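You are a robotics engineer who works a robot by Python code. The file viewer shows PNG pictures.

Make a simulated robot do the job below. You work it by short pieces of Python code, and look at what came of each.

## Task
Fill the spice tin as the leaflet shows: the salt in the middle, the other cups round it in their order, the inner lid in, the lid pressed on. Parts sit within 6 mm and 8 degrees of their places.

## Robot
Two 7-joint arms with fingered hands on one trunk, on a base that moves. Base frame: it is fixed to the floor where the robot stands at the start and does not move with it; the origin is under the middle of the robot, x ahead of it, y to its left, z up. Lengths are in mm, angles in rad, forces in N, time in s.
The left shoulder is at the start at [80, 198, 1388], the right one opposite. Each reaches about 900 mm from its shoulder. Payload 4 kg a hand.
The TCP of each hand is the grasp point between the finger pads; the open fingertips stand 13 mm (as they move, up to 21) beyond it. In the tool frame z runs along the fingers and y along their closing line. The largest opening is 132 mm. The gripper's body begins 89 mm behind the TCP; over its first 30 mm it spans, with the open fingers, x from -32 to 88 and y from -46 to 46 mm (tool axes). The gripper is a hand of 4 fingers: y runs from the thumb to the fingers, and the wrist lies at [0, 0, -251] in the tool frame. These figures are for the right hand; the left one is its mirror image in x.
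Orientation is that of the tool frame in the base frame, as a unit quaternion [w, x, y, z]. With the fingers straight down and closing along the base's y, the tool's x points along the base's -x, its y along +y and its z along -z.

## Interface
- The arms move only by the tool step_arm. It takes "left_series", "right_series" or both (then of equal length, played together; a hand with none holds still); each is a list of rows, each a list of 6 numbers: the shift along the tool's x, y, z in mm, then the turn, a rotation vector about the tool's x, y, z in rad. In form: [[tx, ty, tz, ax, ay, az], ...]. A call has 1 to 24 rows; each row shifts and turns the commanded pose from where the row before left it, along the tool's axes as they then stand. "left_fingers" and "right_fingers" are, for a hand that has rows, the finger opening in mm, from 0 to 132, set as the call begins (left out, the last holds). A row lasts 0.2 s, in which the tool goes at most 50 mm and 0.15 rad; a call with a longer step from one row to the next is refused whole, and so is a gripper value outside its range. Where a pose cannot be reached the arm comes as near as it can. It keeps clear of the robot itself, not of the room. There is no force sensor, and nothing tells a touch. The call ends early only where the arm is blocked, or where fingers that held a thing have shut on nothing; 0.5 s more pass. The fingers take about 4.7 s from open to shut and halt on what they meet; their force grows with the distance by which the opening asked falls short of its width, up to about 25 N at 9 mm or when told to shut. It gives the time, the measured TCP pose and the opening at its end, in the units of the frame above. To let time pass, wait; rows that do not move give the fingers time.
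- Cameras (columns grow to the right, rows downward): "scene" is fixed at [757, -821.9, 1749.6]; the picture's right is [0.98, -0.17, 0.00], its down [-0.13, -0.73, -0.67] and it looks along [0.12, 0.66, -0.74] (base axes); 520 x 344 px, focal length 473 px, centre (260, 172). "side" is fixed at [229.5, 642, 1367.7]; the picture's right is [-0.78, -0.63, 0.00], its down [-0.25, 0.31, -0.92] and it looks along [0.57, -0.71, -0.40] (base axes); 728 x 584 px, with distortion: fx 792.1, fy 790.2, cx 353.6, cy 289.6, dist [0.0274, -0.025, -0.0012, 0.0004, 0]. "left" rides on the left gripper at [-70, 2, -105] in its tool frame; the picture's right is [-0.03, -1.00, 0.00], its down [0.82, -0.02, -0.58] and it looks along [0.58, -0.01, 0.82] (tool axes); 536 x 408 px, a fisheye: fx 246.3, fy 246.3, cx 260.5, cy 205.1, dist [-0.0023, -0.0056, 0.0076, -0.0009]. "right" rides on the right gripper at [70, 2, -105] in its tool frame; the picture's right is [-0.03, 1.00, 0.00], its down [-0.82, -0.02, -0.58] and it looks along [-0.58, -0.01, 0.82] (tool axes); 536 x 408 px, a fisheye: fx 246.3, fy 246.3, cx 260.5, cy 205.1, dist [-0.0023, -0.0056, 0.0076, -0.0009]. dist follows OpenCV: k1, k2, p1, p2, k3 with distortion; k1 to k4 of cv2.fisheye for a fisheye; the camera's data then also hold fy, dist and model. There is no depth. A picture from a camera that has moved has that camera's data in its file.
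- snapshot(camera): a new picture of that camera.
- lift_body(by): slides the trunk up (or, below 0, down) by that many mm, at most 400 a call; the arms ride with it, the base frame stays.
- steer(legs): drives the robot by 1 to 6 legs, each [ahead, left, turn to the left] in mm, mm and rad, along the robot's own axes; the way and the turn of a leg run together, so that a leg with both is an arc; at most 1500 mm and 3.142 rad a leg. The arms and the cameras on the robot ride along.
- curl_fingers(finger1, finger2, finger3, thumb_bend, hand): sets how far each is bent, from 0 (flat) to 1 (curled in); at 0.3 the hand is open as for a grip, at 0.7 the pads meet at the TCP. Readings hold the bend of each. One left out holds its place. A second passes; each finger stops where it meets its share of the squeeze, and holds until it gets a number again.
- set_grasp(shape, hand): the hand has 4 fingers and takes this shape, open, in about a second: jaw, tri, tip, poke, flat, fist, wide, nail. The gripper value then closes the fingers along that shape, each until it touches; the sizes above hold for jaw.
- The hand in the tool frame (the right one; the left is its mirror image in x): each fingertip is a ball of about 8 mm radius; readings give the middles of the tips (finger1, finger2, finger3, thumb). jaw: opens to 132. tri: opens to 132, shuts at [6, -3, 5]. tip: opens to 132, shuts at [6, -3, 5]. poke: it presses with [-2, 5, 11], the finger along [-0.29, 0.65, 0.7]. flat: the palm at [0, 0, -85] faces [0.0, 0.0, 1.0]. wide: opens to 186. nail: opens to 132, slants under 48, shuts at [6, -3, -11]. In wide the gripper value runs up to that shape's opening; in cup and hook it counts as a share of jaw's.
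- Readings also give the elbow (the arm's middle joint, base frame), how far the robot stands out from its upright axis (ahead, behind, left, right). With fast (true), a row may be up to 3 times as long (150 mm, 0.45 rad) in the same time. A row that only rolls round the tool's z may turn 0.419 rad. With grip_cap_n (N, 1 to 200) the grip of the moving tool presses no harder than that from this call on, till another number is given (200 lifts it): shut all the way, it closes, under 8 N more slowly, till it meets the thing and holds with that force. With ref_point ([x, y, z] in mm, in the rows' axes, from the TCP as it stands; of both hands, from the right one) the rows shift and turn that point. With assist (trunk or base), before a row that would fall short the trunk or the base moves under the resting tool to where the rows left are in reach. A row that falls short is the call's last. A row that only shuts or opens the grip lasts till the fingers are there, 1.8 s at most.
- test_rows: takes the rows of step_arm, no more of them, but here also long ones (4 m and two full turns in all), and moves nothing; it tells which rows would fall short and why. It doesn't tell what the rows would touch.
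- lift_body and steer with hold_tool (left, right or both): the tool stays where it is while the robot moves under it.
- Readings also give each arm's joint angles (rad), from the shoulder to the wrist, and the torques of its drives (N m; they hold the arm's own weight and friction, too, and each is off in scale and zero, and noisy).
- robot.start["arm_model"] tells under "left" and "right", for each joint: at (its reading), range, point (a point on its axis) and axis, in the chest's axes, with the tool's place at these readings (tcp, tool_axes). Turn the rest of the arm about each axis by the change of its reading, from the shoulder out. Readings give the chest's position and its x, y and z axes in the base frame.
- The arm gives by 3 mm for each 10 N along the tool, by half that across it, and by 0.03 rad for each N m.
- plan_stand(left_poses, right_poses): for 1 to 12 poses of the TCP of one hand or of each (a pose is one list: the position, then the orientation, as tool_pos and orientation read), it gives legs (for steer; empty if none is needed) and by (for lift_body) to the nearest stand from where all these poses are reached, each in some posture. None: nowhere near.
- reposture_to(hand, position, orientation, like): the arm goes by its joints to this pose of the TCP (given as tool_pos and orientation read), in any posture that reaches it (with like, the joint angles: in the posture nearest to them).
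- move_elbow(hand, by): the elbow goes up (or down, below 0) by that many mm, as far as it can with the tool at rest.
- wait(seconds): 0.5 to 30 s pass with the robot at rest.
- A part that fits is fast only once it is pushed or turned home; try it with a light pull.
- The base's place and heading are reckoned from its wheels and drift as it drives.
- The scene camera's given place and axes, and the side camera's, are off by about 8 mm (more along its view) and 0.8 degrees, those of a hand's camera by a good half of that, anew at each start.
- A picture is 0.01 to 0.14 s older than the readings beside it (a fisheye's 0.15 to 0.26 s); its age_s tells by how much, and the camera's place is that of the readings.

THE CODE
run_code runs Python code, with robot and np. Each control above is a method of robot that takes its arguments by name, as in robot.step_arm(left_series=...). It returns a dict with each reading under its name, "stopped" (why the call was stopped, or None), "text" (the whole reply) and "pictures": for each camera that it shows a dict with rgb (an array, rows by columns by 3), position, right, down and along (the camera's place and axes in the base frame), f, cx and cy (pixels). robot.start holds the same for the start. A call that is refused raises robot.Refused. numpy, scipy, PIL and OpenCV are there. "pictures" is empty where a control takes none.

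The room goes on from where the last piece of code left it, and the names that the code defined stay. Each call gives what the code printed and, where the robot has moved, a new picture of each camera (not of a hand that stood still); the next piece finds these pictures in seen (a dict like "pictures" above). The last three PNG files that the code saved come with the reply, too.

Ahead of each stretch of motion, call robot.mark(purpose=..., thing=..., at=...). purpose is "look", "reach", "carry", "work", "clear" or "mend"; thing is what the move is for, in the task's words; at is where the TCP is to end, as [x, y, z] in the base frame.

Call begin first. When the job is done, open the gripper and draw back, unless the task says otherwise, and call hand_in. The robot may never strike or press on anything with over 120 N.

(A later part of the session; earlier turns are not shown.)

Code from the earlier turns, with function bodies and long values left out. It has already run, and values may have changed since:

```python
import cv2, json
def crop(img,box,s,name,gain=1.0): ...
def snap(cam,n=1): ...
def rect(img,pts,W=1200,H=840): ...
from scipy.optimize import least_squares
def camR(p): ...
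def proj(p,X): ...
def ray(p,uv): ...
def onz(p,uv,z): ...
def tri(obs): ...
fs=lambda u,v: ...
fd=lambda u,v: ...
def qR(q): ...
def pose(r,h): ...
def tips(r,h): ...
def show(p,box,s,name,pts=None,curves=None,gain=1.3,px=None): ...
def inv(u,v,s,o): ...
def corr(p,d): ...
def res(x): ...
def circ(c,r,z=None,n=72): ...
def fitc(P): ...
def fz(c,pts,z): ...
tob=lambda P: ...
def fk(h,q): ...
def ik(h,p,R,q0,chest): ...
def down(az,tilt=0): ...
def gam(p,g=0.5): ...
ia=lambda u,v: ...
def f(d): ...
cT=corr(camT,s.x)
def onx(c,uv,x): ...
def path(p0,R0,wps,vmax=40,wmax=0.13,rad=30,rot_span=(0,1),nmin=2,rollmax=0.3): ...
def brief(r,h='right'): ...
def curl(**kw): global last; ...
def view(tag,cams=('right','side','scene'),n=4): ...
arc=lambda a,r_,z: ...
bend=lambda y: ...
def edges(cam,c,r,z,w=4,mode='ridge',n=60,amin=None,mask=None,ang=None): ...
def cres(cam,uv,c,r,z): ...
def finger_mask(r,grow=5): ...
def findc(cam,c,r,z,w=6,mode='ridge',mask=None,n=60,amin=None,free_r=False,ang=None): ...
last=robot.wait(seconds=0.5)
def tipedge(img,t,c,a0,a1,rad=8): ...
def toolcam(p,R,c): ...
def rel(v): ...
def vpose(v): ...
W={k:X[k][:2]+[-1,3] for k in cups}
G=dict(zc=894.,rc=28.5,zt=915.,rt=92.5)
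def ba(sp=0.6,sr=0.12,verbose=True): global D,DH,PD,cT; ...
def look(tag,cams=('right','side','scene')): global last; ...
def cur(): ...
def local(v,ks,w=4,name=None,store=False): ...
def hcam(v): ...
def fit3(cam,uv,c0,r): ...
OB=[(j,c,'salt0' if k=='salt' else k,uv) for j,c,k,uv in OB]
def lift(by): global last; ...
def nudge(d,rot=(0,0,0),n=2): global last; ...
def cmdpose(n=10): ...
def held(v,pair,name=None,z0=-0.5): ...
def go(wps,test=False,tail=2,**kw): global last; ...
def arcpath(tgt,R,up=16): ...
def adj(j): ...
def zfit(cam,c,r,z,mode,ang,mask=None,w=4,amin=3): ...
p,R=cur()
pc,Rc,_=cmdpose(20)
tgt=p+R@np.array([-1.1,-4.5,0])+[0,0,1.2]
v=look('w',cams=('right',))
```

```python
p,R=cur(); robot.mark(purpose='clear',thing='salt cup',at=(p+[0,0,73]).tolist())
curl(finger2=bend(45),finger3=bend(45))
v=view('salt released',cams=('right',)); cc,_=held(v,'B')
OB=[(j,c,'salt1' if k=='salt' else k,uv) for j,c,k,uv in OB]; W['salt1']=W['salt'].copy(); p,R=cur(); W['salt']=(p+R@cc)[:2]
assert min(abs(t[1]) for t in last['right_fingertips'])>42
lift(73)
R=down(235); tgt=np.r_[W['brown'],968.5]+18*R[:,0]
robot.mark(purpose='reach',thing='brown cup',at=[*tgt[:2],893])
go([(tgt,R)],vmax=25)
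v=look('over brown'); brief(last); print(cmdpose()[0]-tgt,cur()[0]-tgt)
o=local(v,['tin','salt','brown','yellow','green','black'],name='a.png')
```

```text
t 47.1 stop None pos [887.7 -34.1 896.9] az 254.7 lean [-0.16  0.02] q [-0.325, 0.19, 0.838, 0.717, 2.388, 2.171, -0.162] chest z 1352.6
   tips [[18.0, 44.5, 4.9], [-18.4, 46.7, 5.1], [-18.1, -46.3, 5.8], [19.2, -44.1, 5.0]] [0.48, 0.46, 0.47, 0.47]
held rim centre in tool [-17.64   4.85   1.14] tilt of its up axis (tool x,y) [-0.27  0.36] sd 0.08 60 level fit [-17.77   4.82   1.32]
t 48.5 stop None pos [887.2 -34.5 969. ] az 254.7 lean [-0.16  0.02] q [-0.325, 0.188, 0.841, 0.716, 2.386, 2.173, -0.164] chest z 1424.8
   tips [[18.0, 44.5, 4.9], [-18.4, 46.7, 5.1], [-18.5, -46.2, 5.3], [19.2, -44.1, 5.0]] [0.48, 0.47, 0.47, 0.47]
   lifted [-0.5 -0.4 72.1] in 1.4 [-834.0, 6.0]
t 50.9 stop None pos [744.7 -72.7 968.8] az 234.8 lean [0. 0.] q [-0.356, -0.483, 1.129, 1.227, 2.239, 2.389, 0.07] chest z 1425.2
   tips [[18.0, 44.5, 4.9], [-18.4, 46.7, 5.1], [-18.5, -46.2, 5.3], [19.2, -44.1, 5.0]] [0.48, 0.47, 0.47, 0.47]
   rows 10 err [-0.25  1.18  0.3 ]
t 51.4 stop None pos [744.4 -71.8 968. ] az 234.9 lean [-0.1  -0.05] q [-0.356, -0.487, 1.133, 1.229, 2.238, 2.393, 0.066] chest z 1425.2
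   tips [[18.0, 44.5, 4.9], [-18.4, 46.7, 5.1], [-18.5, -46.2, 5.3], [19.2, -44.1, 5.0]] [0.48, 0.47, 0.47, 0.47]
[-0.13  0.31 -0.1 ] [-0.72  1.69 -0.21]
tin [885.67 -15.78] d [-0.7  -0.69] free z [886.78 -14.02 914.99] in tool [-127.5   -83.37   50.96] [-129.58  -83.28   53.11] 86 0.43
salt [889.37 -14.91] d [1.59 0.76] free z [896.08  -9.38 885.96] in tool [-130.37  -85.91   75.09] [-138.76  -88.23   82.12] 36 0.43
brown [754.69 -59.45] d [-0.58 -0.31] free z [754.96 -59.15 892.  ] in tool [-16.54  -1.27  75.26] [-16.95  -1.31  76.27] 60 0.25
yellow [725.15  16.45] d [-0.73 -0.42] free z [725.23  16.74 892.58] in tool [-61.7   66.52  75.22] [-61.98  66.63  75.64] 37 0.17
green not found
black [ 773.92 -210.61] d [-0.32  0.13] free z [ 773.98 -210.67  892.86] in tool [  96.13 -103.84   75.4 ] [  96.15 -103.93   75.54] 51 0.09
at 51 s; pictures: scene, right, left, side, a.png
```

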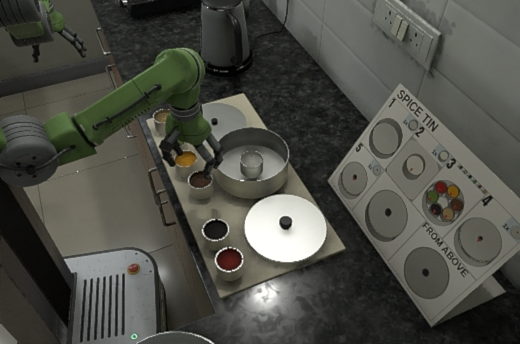

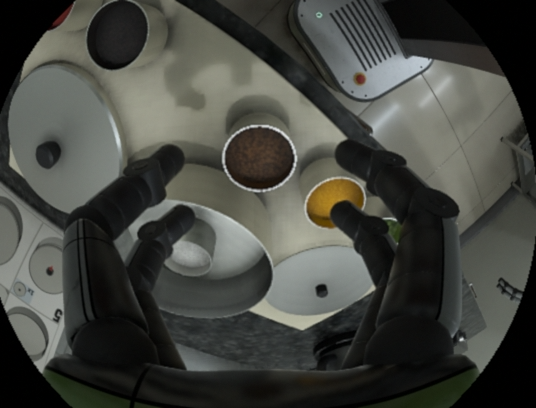

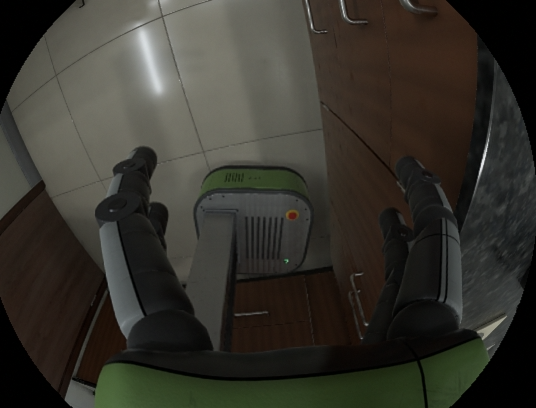

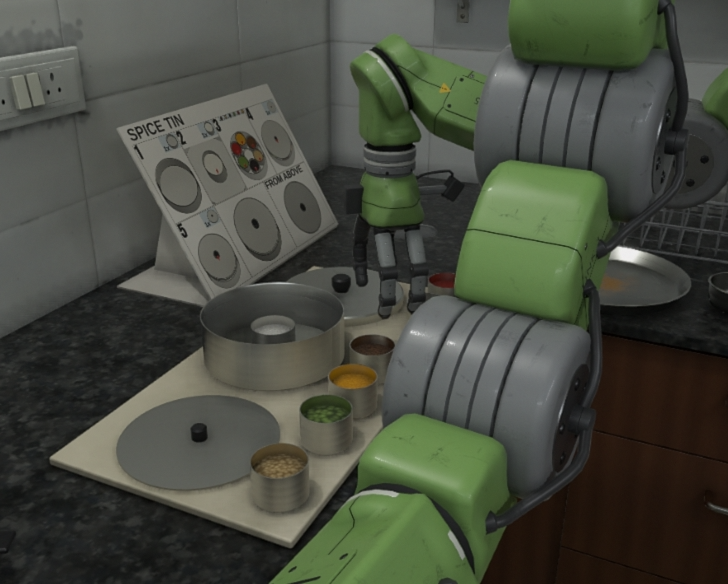

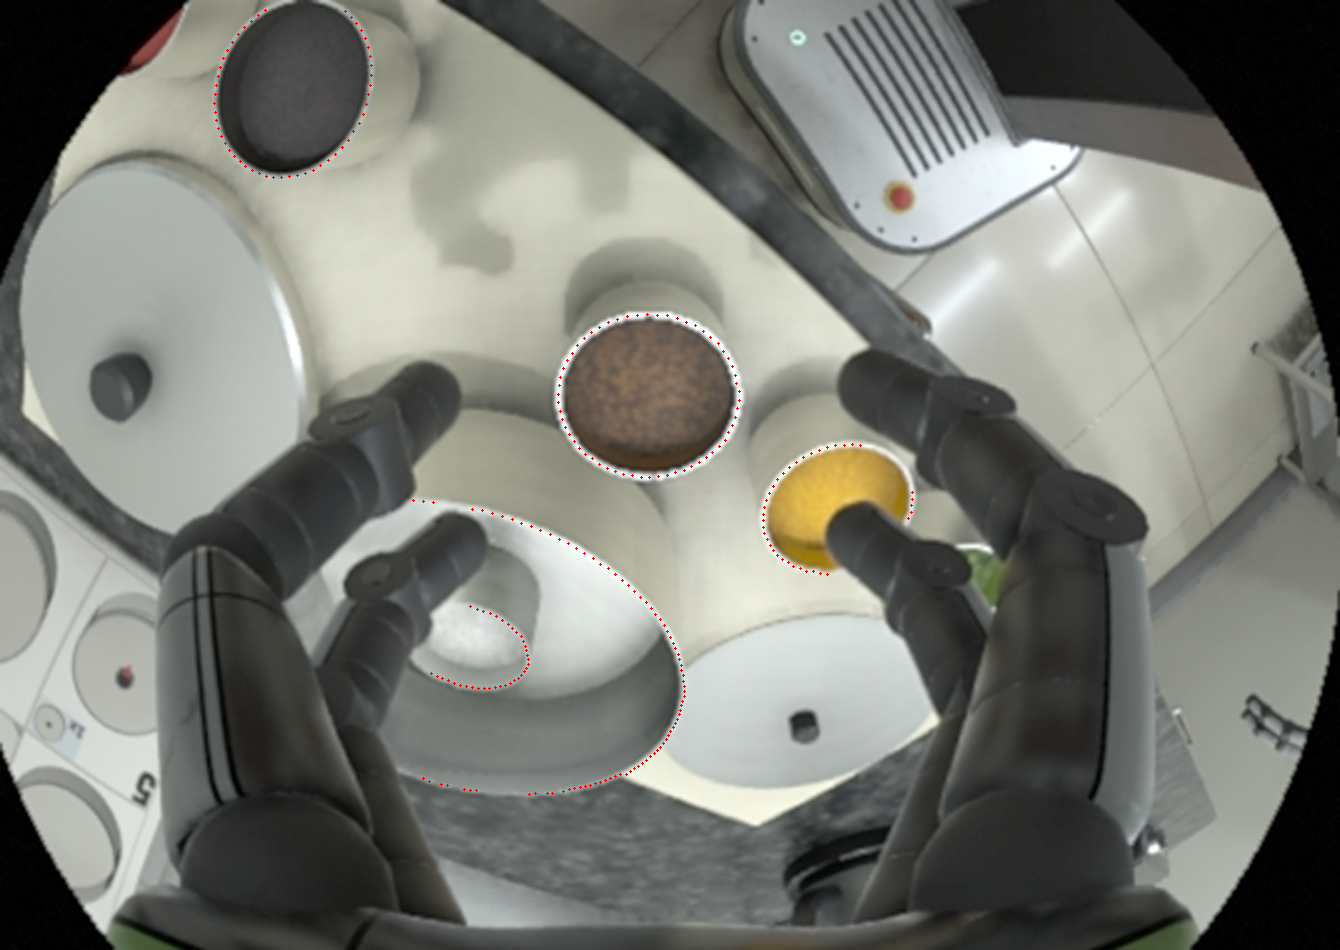

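```python
IN={'salt'}
def local(v,ks,w=4,name=None,mask=None):
    cam=hcam(v); m=finger_mask(v['r'],3); p,R=vpose(v); out={}; px=[]
    if mask is not None: m=m|mask
    for k in ks:
        r_,z=(92.6,G['zt']) if k[:3]=='tin' else (G['rc'],G['zc']+3*(k in IN))
        o=findc(cam,W[k],r_,z,w=w,mask=m,n=180 if k[:3]=='tin' else 60)
        if not o or len(o['uv'])<12: print(k,'not found'); continue
        s=least_squares(lambda x:cres(cam,o['uv'],x,r_,x[2]),np.r_[o['c'],z],loss='cauchy',f_scale=0.4); o['c3']=s.x; o['r']=r_; o['z']=z; out[k]=o; px+=list(o['uv'])
    # one common height offset for all
    kk=list(out)
    s=least_squares(lambda x:np.concatenate([cres(cam,out[k]['uv'],x[1+2*i:3+2*i],out[k]['r'],out[k]['z']+x[0]) for i,k in enumerate(kk)]),np.r_[0,np.ravel([out[k]['c'] for k in kk])],loss='cauchy',f_scale=0.4)
    print('dz %.2f'%s.x[0])
    for i,k in enumerate(kk):
        o=out[k]; o['c']=s.x[1+2*i:3+2*i]; o['z']+=s.x[0]; o['t']=(np.r_[o['c'],o['z']]-p)@R; msg=''
        if k in IN and 'tin' in out:
            d=o['c']-s.x[1+2*kk.index('tin'):3+2*kk.index('tin')]; msg='in tin %s R %.1f a %.1f'%(d,np.linalg.norm(d),(np.degrees(np.arctan2(d[1],d[0]))-13.1+180)%360-180); o['rel']=d
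        print(k,o['c'],'d',o['c']-W[k],'tool',o['t'],'z3 %.1f'%o['c3'][2],len(o['uv']),round(o['rms'],2),msg)
    if name: show(gam(cam,0.7),(0,0,536,380),2.5,name,px=px or None,gain=1.15)
    return out
curl(finger1=bend(56),thumb_bend=bend(56))
lift(892.5-cmdpose(20)[0][2])
v=look('at brown'); brief(last); held(v,'B')
o=local(v,['brown','yellow','tin'],name='a.png')
```

```text
t 52.2 stop None pos [744.4 -71.9 968.2] az 234.9 lean [-0.1  -0.05] q [-0.356, -0.487, 1.133, 1.229, 2.238, 2.393, 0.066] chest z 1425.2
   tips [[18.4, 56.3, 5.3], [-18.4, 46.7, 5.1], [-18.5, -46.2, 5.3], [18.6, -57.7, 5.2]] [0.4, 0.47, 0.47, 0.42]
t 53.7 stop None pos [743.6 -73.1 893.3] az 234.9 lean [-0.1  -0.05] q [-0.356, -0.492, 1.141, 1.218, 2.248, 2.379, 0.077] chest z 1349.3
   tips [[18.4, 56.3, 5.3], [-18.4, 46.7, 5.1], [-18.5, -46.2, 5.3], [18.6, -57.7, 5.2]] [0.4, 0.47, 0.47, 0.42]
   lifted [ -0.8  -1.2 -74.9] in 1.5 [-759.0, 81.0]
t 54.2 stop None pos [743.7 -72.9 893.2] az 234.9 lean [-0.1  -0.05] q [-0.356, -0.49, 1.14, 1.218, 2.248, 2.379, 0.077] chest z 1349.3
   tips [[18.4, 56.3, 5.3], [-18.4, 46.7, 5.1], [-18.5, -46.2, 5.3], [18.6, -57.7, 5.2]] [0.4, 0.47, 0.47, 0.42]
held rim centre in tool [-17.77  -1.5    0.96] tilt of its up axis (tool x,y) [0.02 0.08] sd 0.08 60 level fit [-17.77  -1.51   0.95]
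dz -0.30
brown [754.51 -59.08] d [-0.76  0.06] tool [-17.76  -1.51   0.94] z3 892.7 60 0.17 
yellow [725.03  17.24] d [-0.84  0.37] tool [-63.27  66.49   0.97] z3 893.3 27 0.19 
tin [885.84 -15.2 ] d [-0.52 -0.11] tool [-129.15  -83.73  -23.29] z3 916.7 49 0.24
at 54 s; pictures: scene, right, left, side, a.png
```

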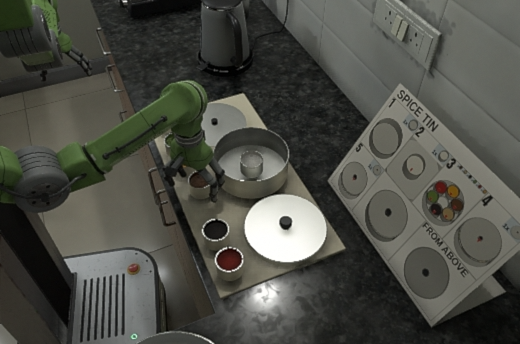

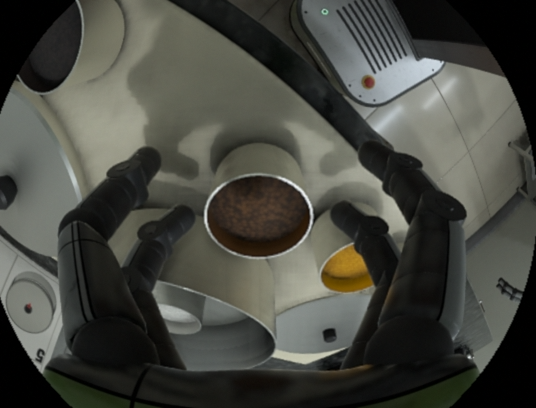

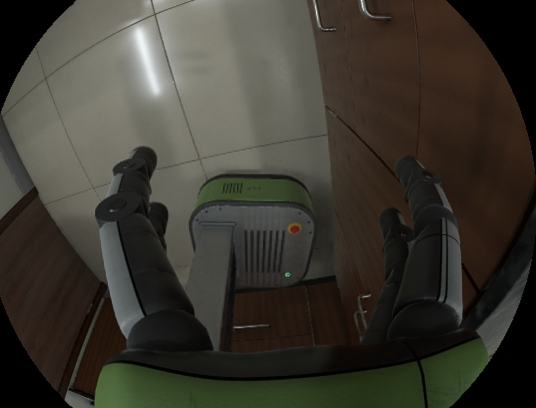

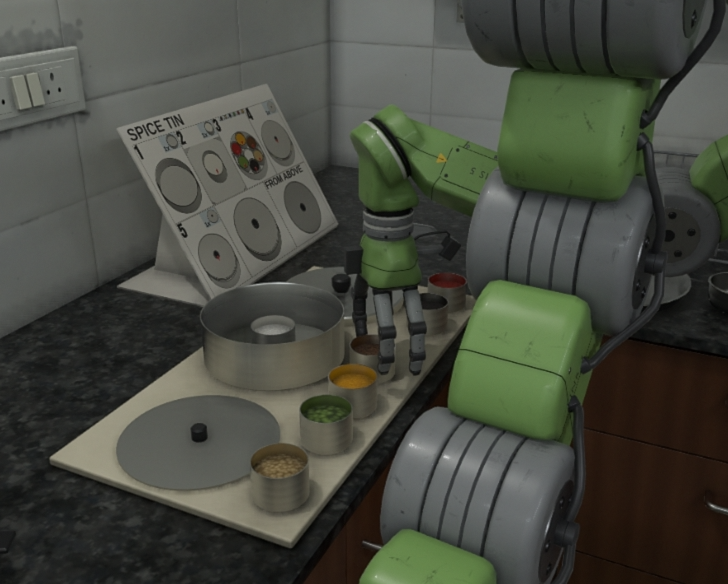

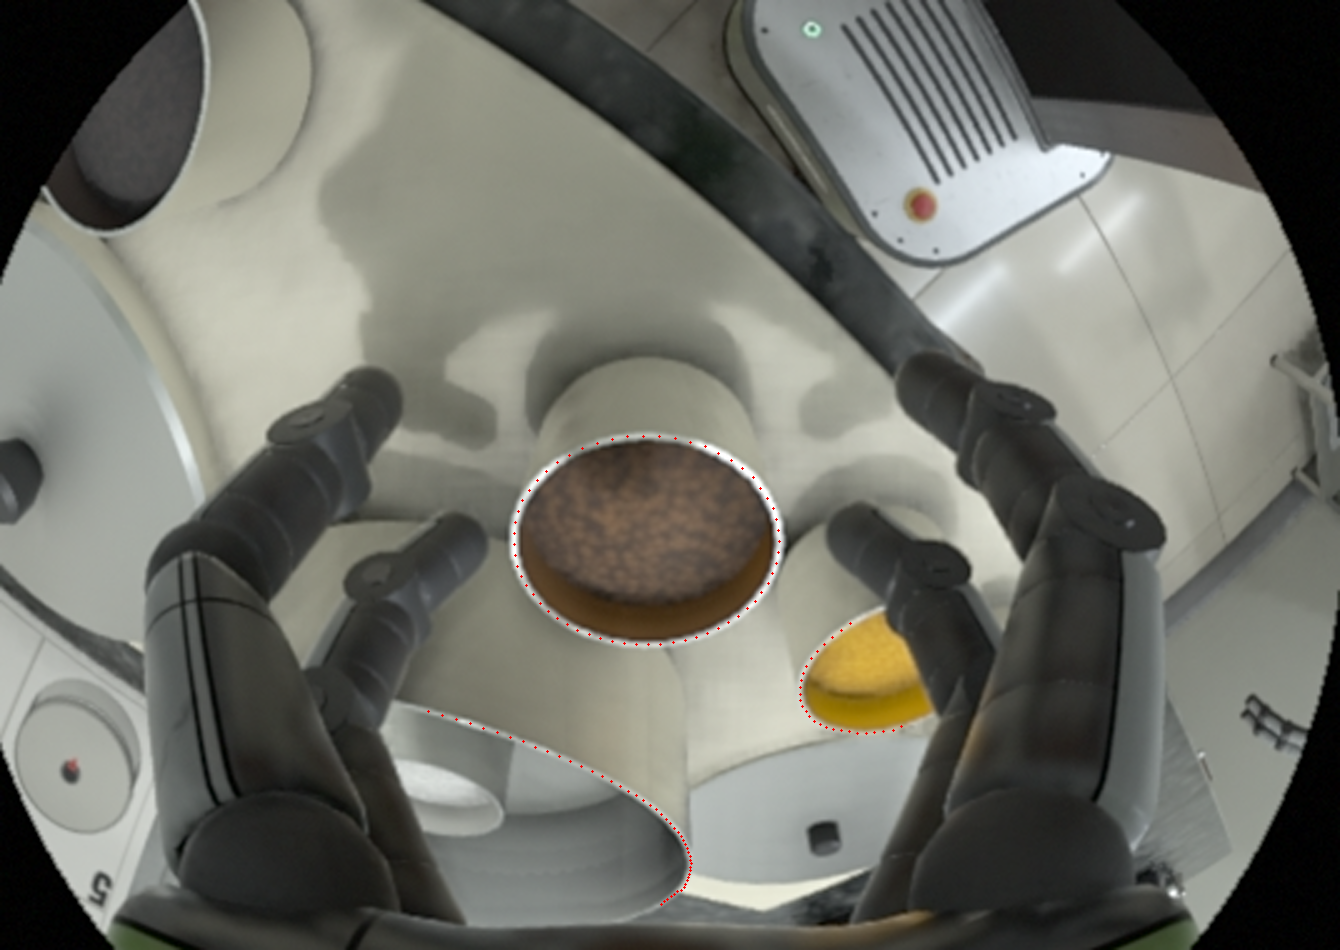

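```python
curl(finger2=0.58,finger3=0.58)
v=view('brown gripped',cams=('right',)); cc,_=held(v,'B')
assert abs(cc[0]+18)<1.5 and 62<last['right_fingertips'][1][1]-last['right_fingertips'][2][1]<72
pol=lambda a,r_:r_*np.array([np.cos(np.radians(a+13.1)),np.sin(np.radians(a+13.1))])
SL={'brown':pol(-62.4,61.4)}
R=down(13.1-62.4)
robot.mark(purpose='carry',thing='brown cup',at=(np.r_[W['tin']+SL['brown'],896]-R@cc).tolist())
lift(min(77,last['trunk travel left (down, up)'][1]-3))
v=view('brown lifted',cams=('right',)); cc,tl=held(v,'B'); assert np.abs(tl).max()<3 and cc[2]<4.5
tgt=np.r_[W['tin']+SL['brown'],968]-R@cc
go(arcpath(tgt,R),vmax=18,wmax=0.12)
v=look('brown over slot'); brief(last); print(cmdpose()[0]-tgt,cur()[0]-tgt); cc,tl=held(v,'B')
def cupmask(cc):
    P=np.r_[circ(cc,31,cc[2]),circ(cc,31,cc[2]+41)]; m=np.zeros((408,536),np.uint8); cv2.fillConvexPoly(m,cv2.convexHull(proj(cT,P).astype(np.int32)),1); return m
o=local(v,['tin','salt','black'],name='a.png',mask=cupmask(cc))
p,R=cur(); print('cup vs slot',(p+R@cc)[:2]-o['tin']['c']-SL['brown'])
```

```text
t 55.7 stop None pos [743.9 -72.9 893.1] az 234.9 lean [-0.05  0.1 ] q [-0.356, -0.489, 1.138, 1.218, 2.25, 2.377, 0.079] chest z 1349.3
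   tips [[18.4, 56.3, 5.3], [-17.8, 34.3, 5.9], [-18.5, -33.0, 6.4], [19.3, -58.1, 4.4]] [0.4, 0.54, 0.54, 0.42]
held rim centre in tool [-17.72   0.69   1.13] tilt of its up axis (tool x,y) [-0.04  0.23] sd 0.07 60 level fit [-17.74   0.66   1.15]
t 57.1 stop None pos [744.8 -71.7 970. ] az 234.9 lean [-0.1  -0.05] q [-0.356, -0.494, 1.154, 1.204, 2.251, 2.374, 0.08] chest z 1424.4
   tips [[18.4, 56.3, 5.3], [-17.8, 34.3, 5.9], [-18.5, -33.0, 6.4], [19.3, -58.1, 4.4]] [0.4, 0.54, 0.54, 0.42]
   lifted [ 0.9  1.2 76.9] in 1.4 [-836.0, 4.0]
held rim centre in tool [-17.69   0.92   1.44] tilt of its up axis (tool x,y) [0.25 0.78] sd 0.08 60 level fit [-17.59   0.86   1.31]
t 61.2 stop None pos [938.7 -74.7 968.5] az 310.8 lean [0.05 0.1 ] q [-0.227, 0.377, 0.791, 0.468, 2.482, 1.998, -1.143] chest z 1425.3
   tips [[18.4, 56.3, 5.3], [-17.8, 34.3, 5.9], [-18.5, -33.0, 6.4], [19.3, -58.1, 4.4]] [0.4, 0.54, 0.54, 0.42]
   rows 17 err [ 0.06 -0.25 -0.94]
t 61.7 stop None pos [938.7 -74.7 968.6] az 310.8 lean [0.05 0.1 ] q [-0.227, 0.379, 0.791, 0.466, 2.482, 1.998, -1.143] chest z 1425.3
   tips [[18.4, 56.3, 5.3], [-17.8, 34.3, 5.9], [-18.5, -33.0, 6.4], [19.3, -58.1, 4.4]] [0.4, 0.54, 0.54, 0.42]
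[-0.14  0.21 -0.31] [-0.39 -0.04 -0.98]
held rim centre in tool [-17.68   0.91   1.46] tilt of its up axis (tool x,y) [0.23 0.77] sd 0.09 60 level fit [-17.58   0.84   1.32]
salt not found
dz 0.51
tin [886.16 -15.94] d [-0.2  -0.85] tool [-78.35   1.25  50.82] z3 917.6 109 0.38 
black [ 775.02 -210.61] d [0.77 0.13] tool [ -3.62 212.63  74.62] z3 895.1 60 0.34 
cup vs slot [-0.19  0.79]
at 62 s; pictures: scene, right, left, side, a.png
```

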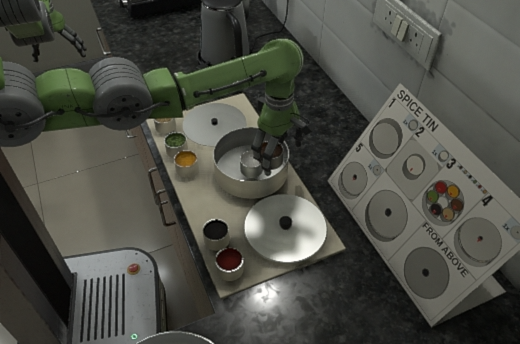

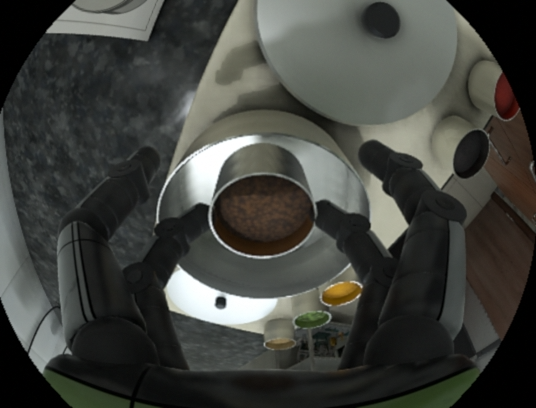

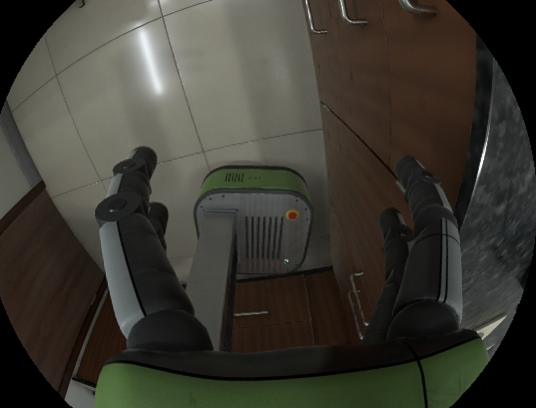

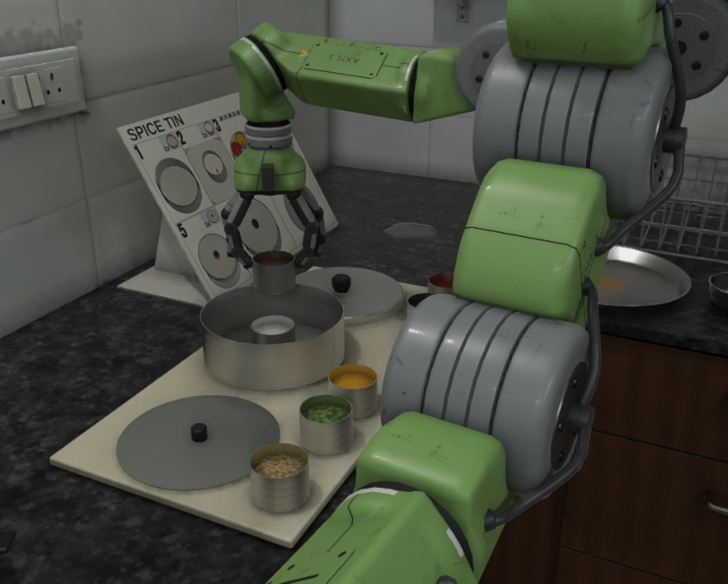

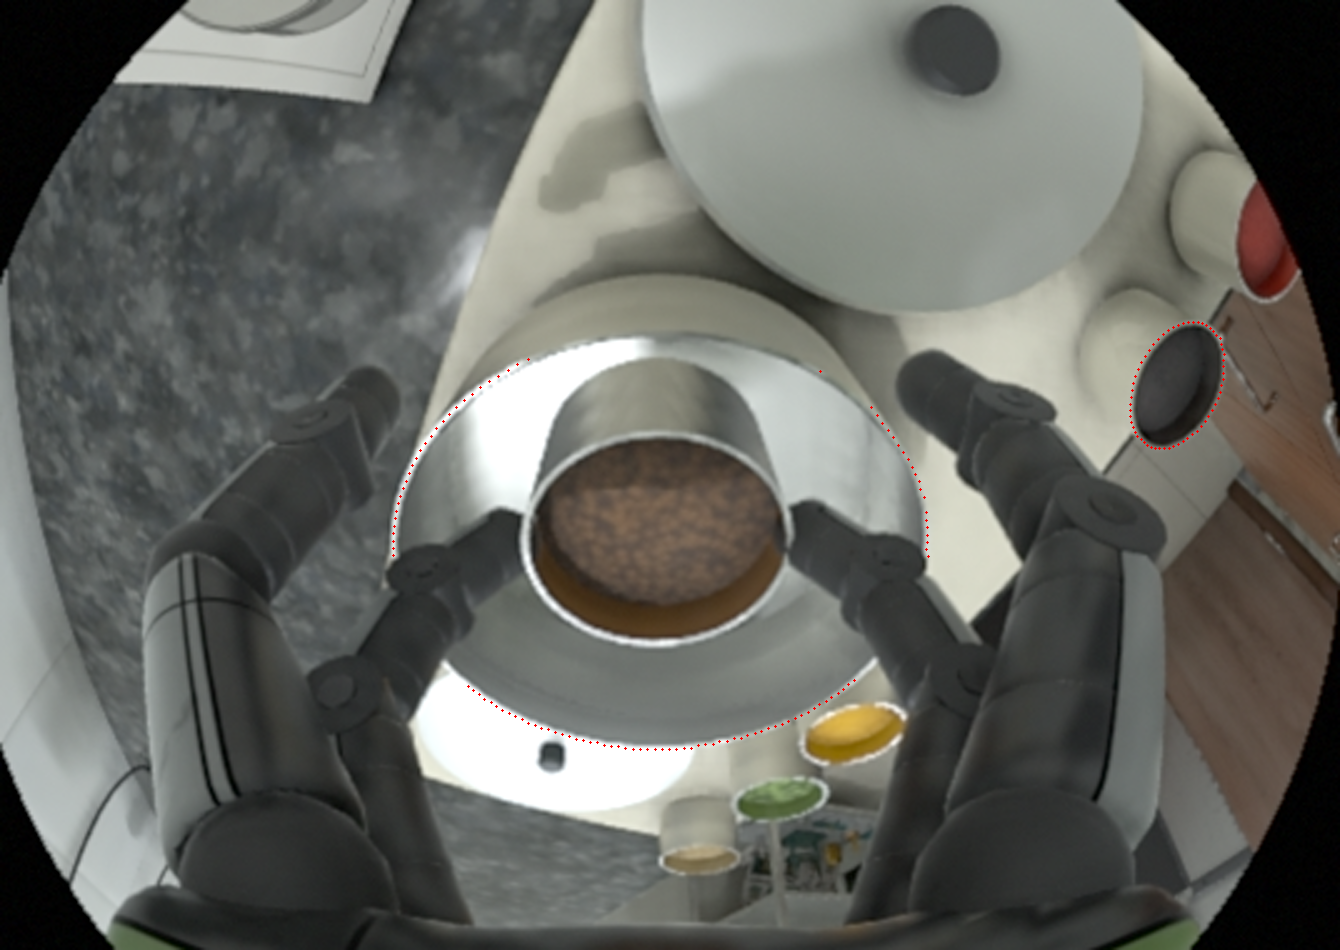

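```python
def status(tag,k,pair='B',name='a.png',others=()):
    global v,cc,o
    v=look(tag); cc,tl=held(v,pair,z0=1); o=local(v,['tin']+sorted(IN)+list(others),name=name,mask=cupmask(cc)); p,R=cur(); pc=cmdpose(20)[0]
    top=p+R@cc; up=R@np.r_[np.tan(np.radians(tl)),-1]; bot=top-40*up; t=o['tin']['c']
    rel=bot[:2]-t; print('top-slot',top[:2]-t-SL[k],'bottom-slot',rel-SL[k],'cmd-meas',pc-p,'above seat %.1f'%(top[2]-(o['tin']['z']-21.1)),'wall gap %.1f'%(63-np.linalg.norm(rel)),'gaps',{j:round(float(np.linalg.norm(rel-REL[j])-58),1) for j in IN if np.linalg.norm(rel-REL[j])<80})
    return rel-SL[k],pc-p,top[2]-(o['tin']['z']-21.1)
REL={'salt':np.array([1.2,-1.2])}
lift(-26)
e,dc,h=status('brown half down','brown')
```

```text
t 62.7 stop None pos [938.5 -74.3 941.9] az 310.7 lean [-0.1   0.05] q [-0.227, 0.382, 0.794, 0.452, 2.485, 1.993, -1.14] chest z 1400.8
   tips [[18.4, 56.3, 5.3], [-17.8, 34.3, 5.9], [-18.5, -33.0, 6.4], [19.3, -58.1, 4.4]] [0.4, 0.54, 0.54, 0.42]
   lifted [ -0.2   0.4 -26.7] in 1.0 [-810.0, 30.0]
held rim centre in tool [-17.73   0.92   1.5 ] tilt of its up axis (tool x,y) [0.32 0.71] sd 0.09 60 level fit [-17.59   0.85   1.3 ]
dz -0.51
tin [886.29 -15.01] d [-0.08  0.08] tool [-78.57   0.96  25.6 ] z3 916.6 106 0.44 
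salt [888.07 -15.67] d [0.29 0.  ] tool [-76.87   0.01  46.74] z3 901.2 18 0.26 in tin [ 1.79 -0.66] R 1.9 a -33.4
top-slot [-0.2   0.51] bottom-slot [-0.05  1.03] cmd-meas [-0.15 -0.52  0.3 ] above seat 45.1 wall gap 2.4 gaps {'salt': 0.9}
at 63 s; pictures: scene, right, left, side, a.png
```

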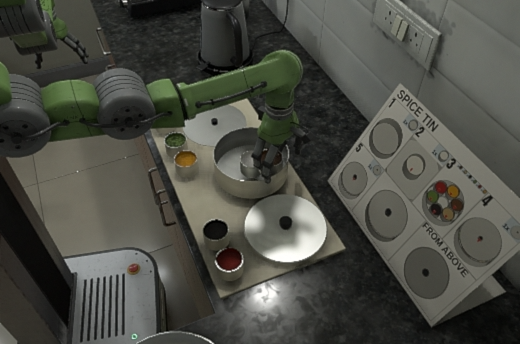

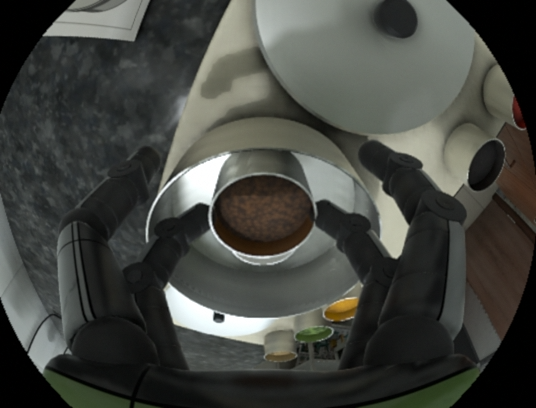

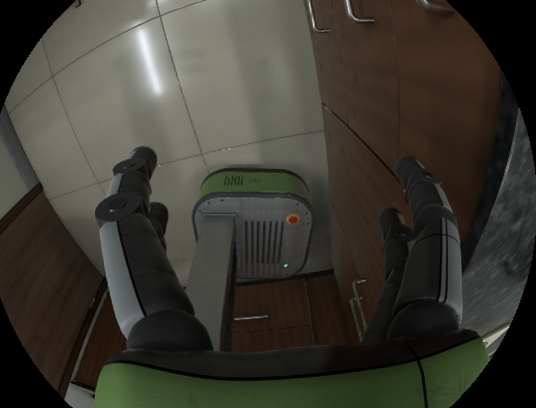

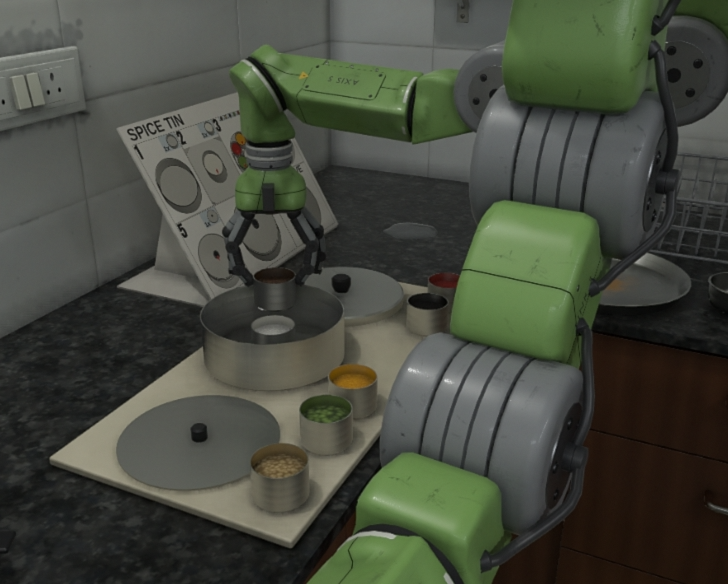

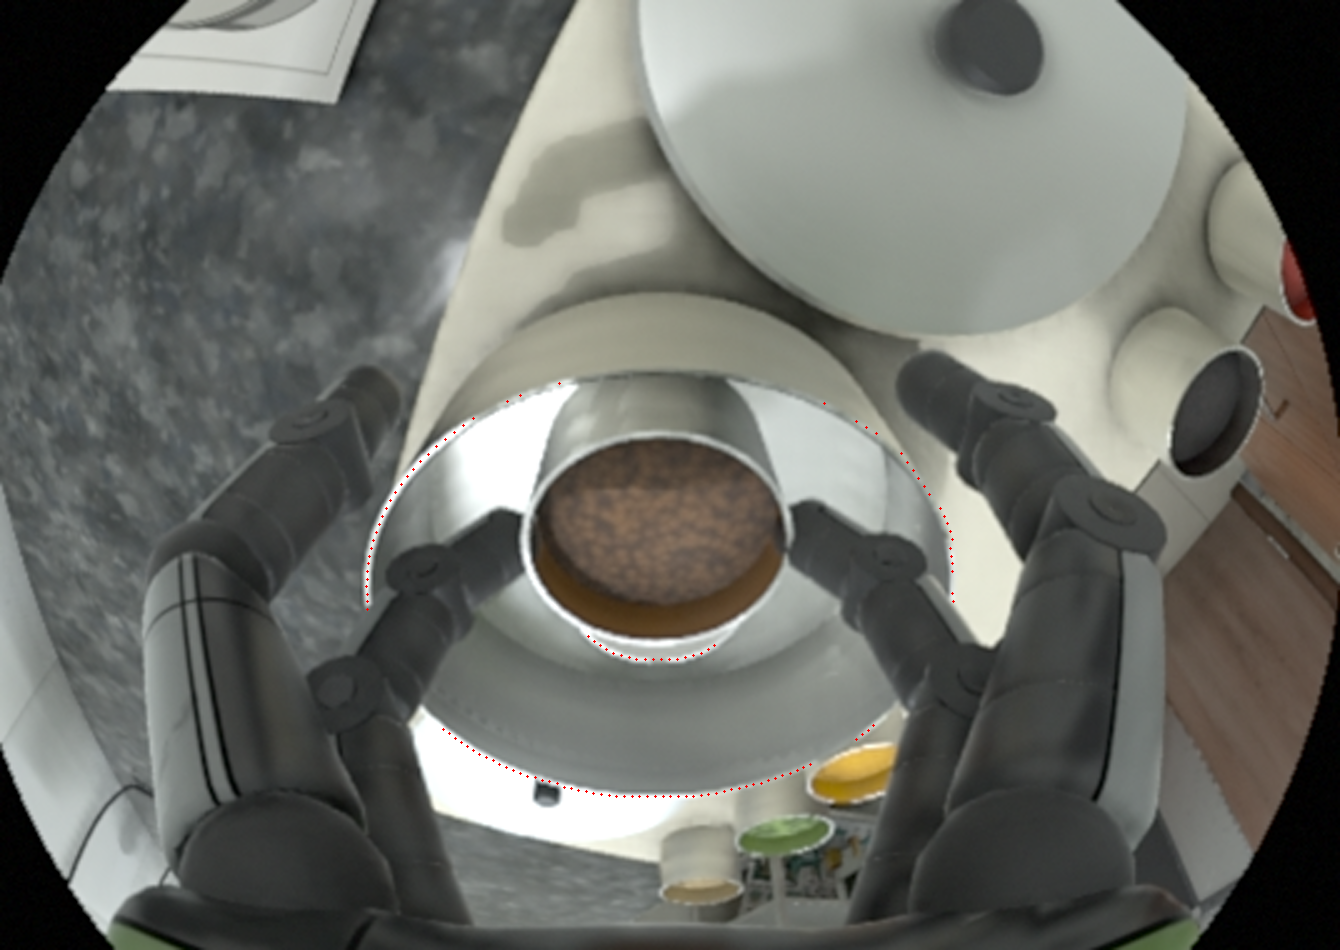

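```python
nudge([0.4,-0.9,0],n=1)
lift(-(h+dc[2]))
e,dc,h=status('brown down','brown')
```

```text
t 63.9 stop None pos [937.2 -74.5 941.7] az 310.8 lean [ 0. -0.] q [-0.225, 0.379, 0.796, 0.454, 2.484, 1.993, -1.141] chest z 1400.8
   tips [[18.4, 56.3, 5.3], [-17.8, 34.3, 5.9], [-18.5, -33.0, 6.4], [19.3, -58.1, 4.4]] [0.4, 0.54, 0.54, 0.42]
   nudged [-1.6 -0.5  0.1] of [ 0.4 -0.9  0. ]
t 65.0 stop None pos [937.4 -74.1 897. ] az 310.8 lean [ 0. -0.] q [-0.225, 0.38, 0.792, 0.456, 2.484, 1.995, -1.141] chest z 1355.7
   tips [[18.4, 56.3, 5.3], [-17.8, 34.3, 5.9], [-18.5, -33.0, 6.4], [19.3, -58.1, 4.4]] [0.4, 0.54, 0.54, 0.42]
   lifted [  0.2   0.4 -44.7] in 1.1 [-764.0, 76.0]
held rim centre in tool [-17.66   0.93   1.25] tilt of its up axis (tool x,y) [-0.11  0.46] sd 0.11 41 level fit [-17.66   0.84   1.3 ]
dz 0.54
tin [885.65 -14.59] d [-0.71  0.5 ] tool [-79.33   0.61 -19.78] z3 917.7 57 0.51 
salt [887.11 -15.39] d [-0.67  0.28] tool [-77.74   0.     1.36] z3 896.5 59 0.22 in tin [ 1.46 -0.8 ] R 1.7 a -41.7
top-slot [-0.01 -0.32] bottom-slot [ 0.2  -0.16] cmd-meas [ 0.41 -0.87 -0.77] above seat -0.0 wall gap 1.3 gaps {'salt': 2.0}
at 66 s; pictures: scene, right, left, side, a.png
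```

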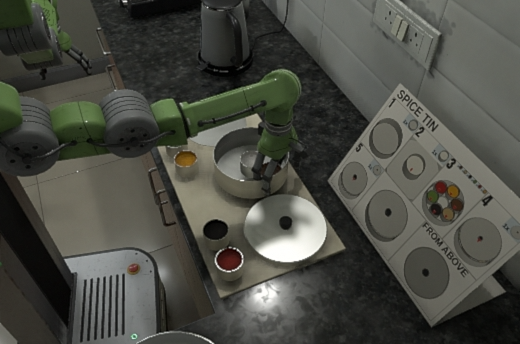

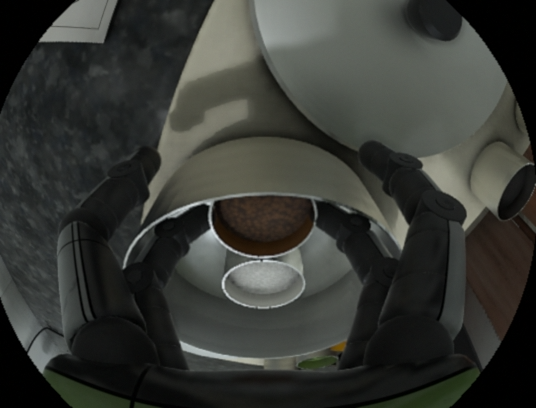

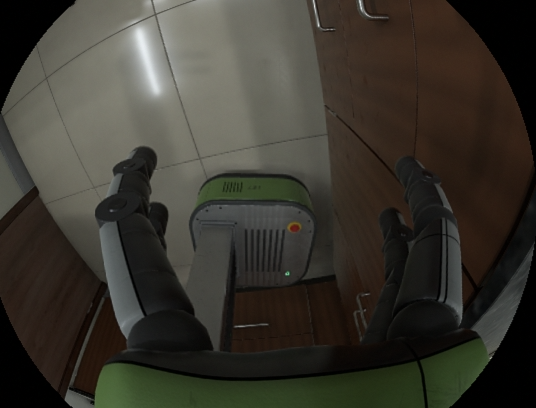

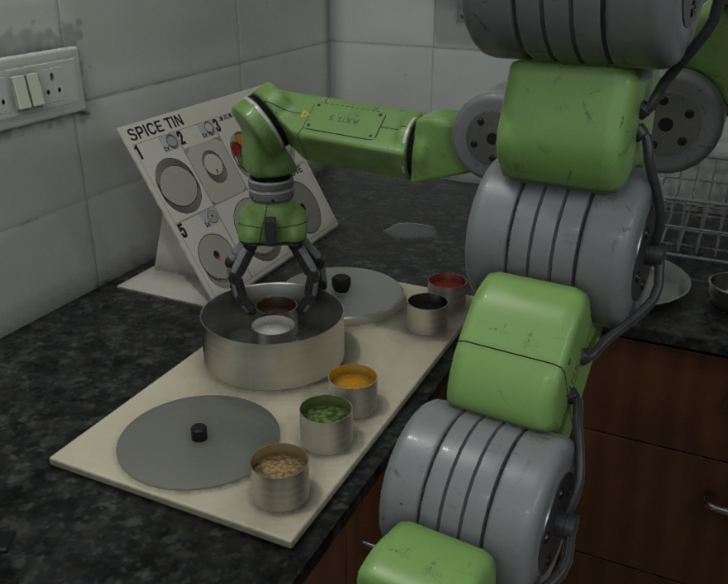

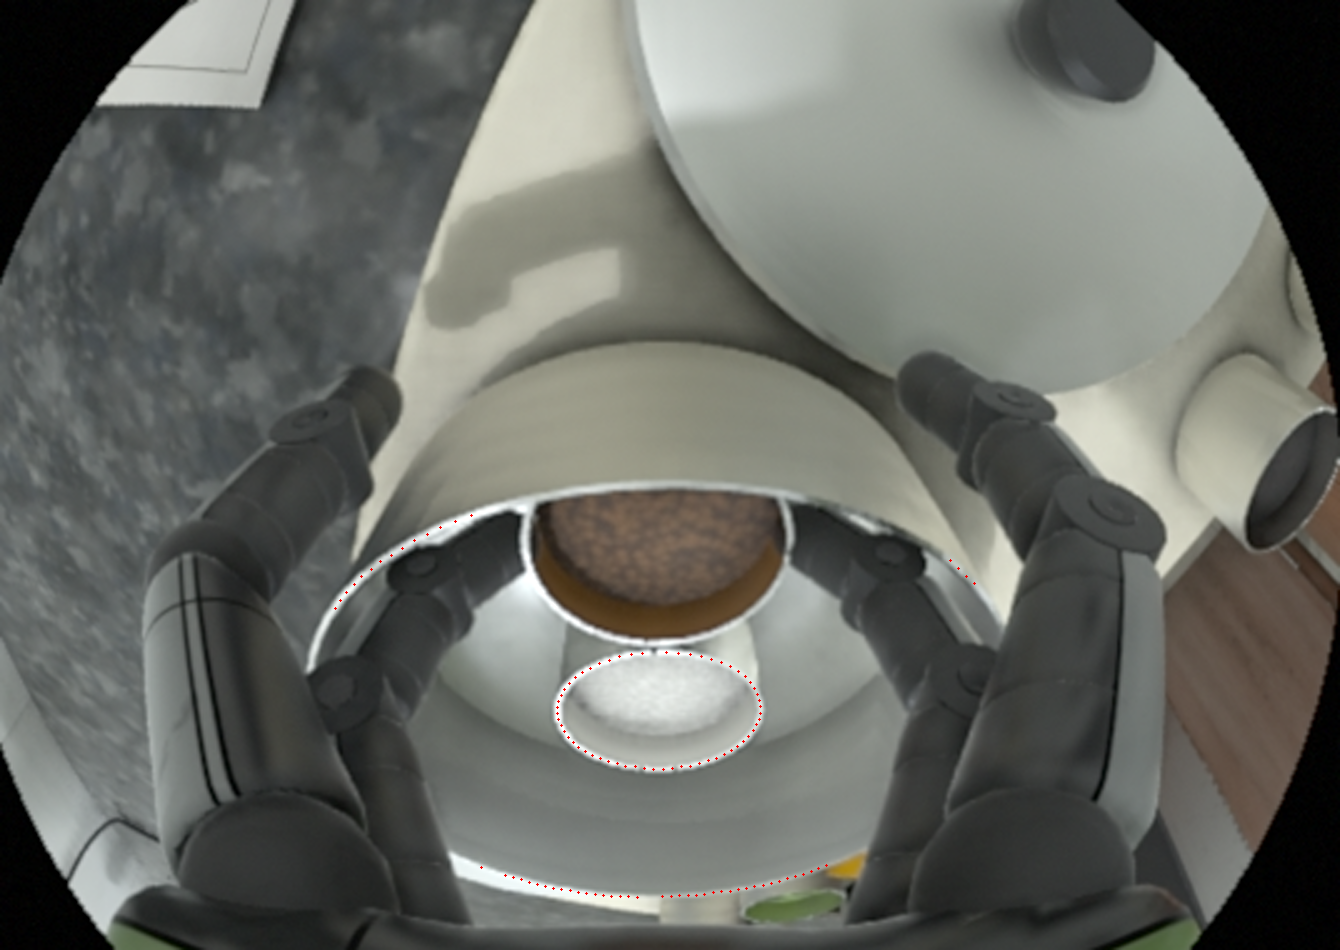

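```python
def release(k,pair='B',gap=1.3):
    global v,cc
    p,R=cur(); robot.mark(purpose='clear',thing=k+' cup',at=(p+[0,0,70]).tolist())
    a,b=bend(37+gap+cc[1]),bend(37+gap-cc[1]); t=o['tin']['c']
    curl(**({'finger2':a,'finger3':b} if pair=='B' else {'finger1':a,'thumb_bend':b}))
    v=view(k+' released',cams=('right',)); c2,tl=held(v,pair,'a.png',z0=1); print('cup moved',c2-cc)
    REL[k]=(p+R@c2)[:2]-t; W[k]=W['tin']+REL[k]; IN.add(k)
REL['salt']=np.array([1.4,-1.0])
release('brown')
t=last['right_fingertips']; assert t[1][1]-t[2][1]>75
lift(70)
v=view('above brown'); o=local(v,['tin','salt','brown'],name='b.png',w=5)
```

```text
t 66.4 stop None pos [937.6 -74.  896.8] az 310.8 lean [-0.1   0.05] q [-0.225, 0.382, 0.792, 0.456, 2.485, 1.993, -1.141] chest z 1355.7
   tips [[18.4, 56.3, 5.3], [-17.4, 39.8, 5.7], [-17.7, -39.3, 5.8], [18.8, -57.0, 5.2]] [0.4, 0.51, 0.51, 0.42]
held rim centre in tool [-17.66   0.82   1.26] tilt of its up axis (tool x,y) [-0.42  0.32] sd 0.12 39 level fit [-17.51   0.75   1.29]
cup moved [-0.   -0.11  0.01]
t 67.8 stop None pos [938.6 -73.7 966.5] az 310.8 lean [-0.1   0.05] q [-0.225, 0.38, 0.803, 0.44, 2.487, 1.99, -1.14] chest z 1424.7
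   tips [[18.4, 56.3, 5.3], [-18.5, 39.9, 4.5], [-18.2, -38.1, 5.4], [18.6, -58.4, 5.5]] [0.4, 0.51, 0.52, 0.42]
   lifted [ 1.   0.3 69.7] in 1.4 [-834.0, 6.0]
dz -0.07
tin [886.81 -14.56] d [0.45 0.53] tool [-78.78  -0.17  49.96] z3 917.1 124 0.35 
salt [888.39 -15.27] d [0.6 0.4] tool [-77.18  -0.92  71.1 ] z3 895.1 60 0.22 in tin [ 1.58 -0.71] R 1.7 a -37.4
brown [927.28 -61.24] d [0.8  0.65] tool [-16.96  -0.25  71.01] z3 896.3 47 0.27 in tin [ 40.47 -46.69] R 61.8 a -62.2
at 68 s; pictures: scene, right, left, side, a.png, b.png
```

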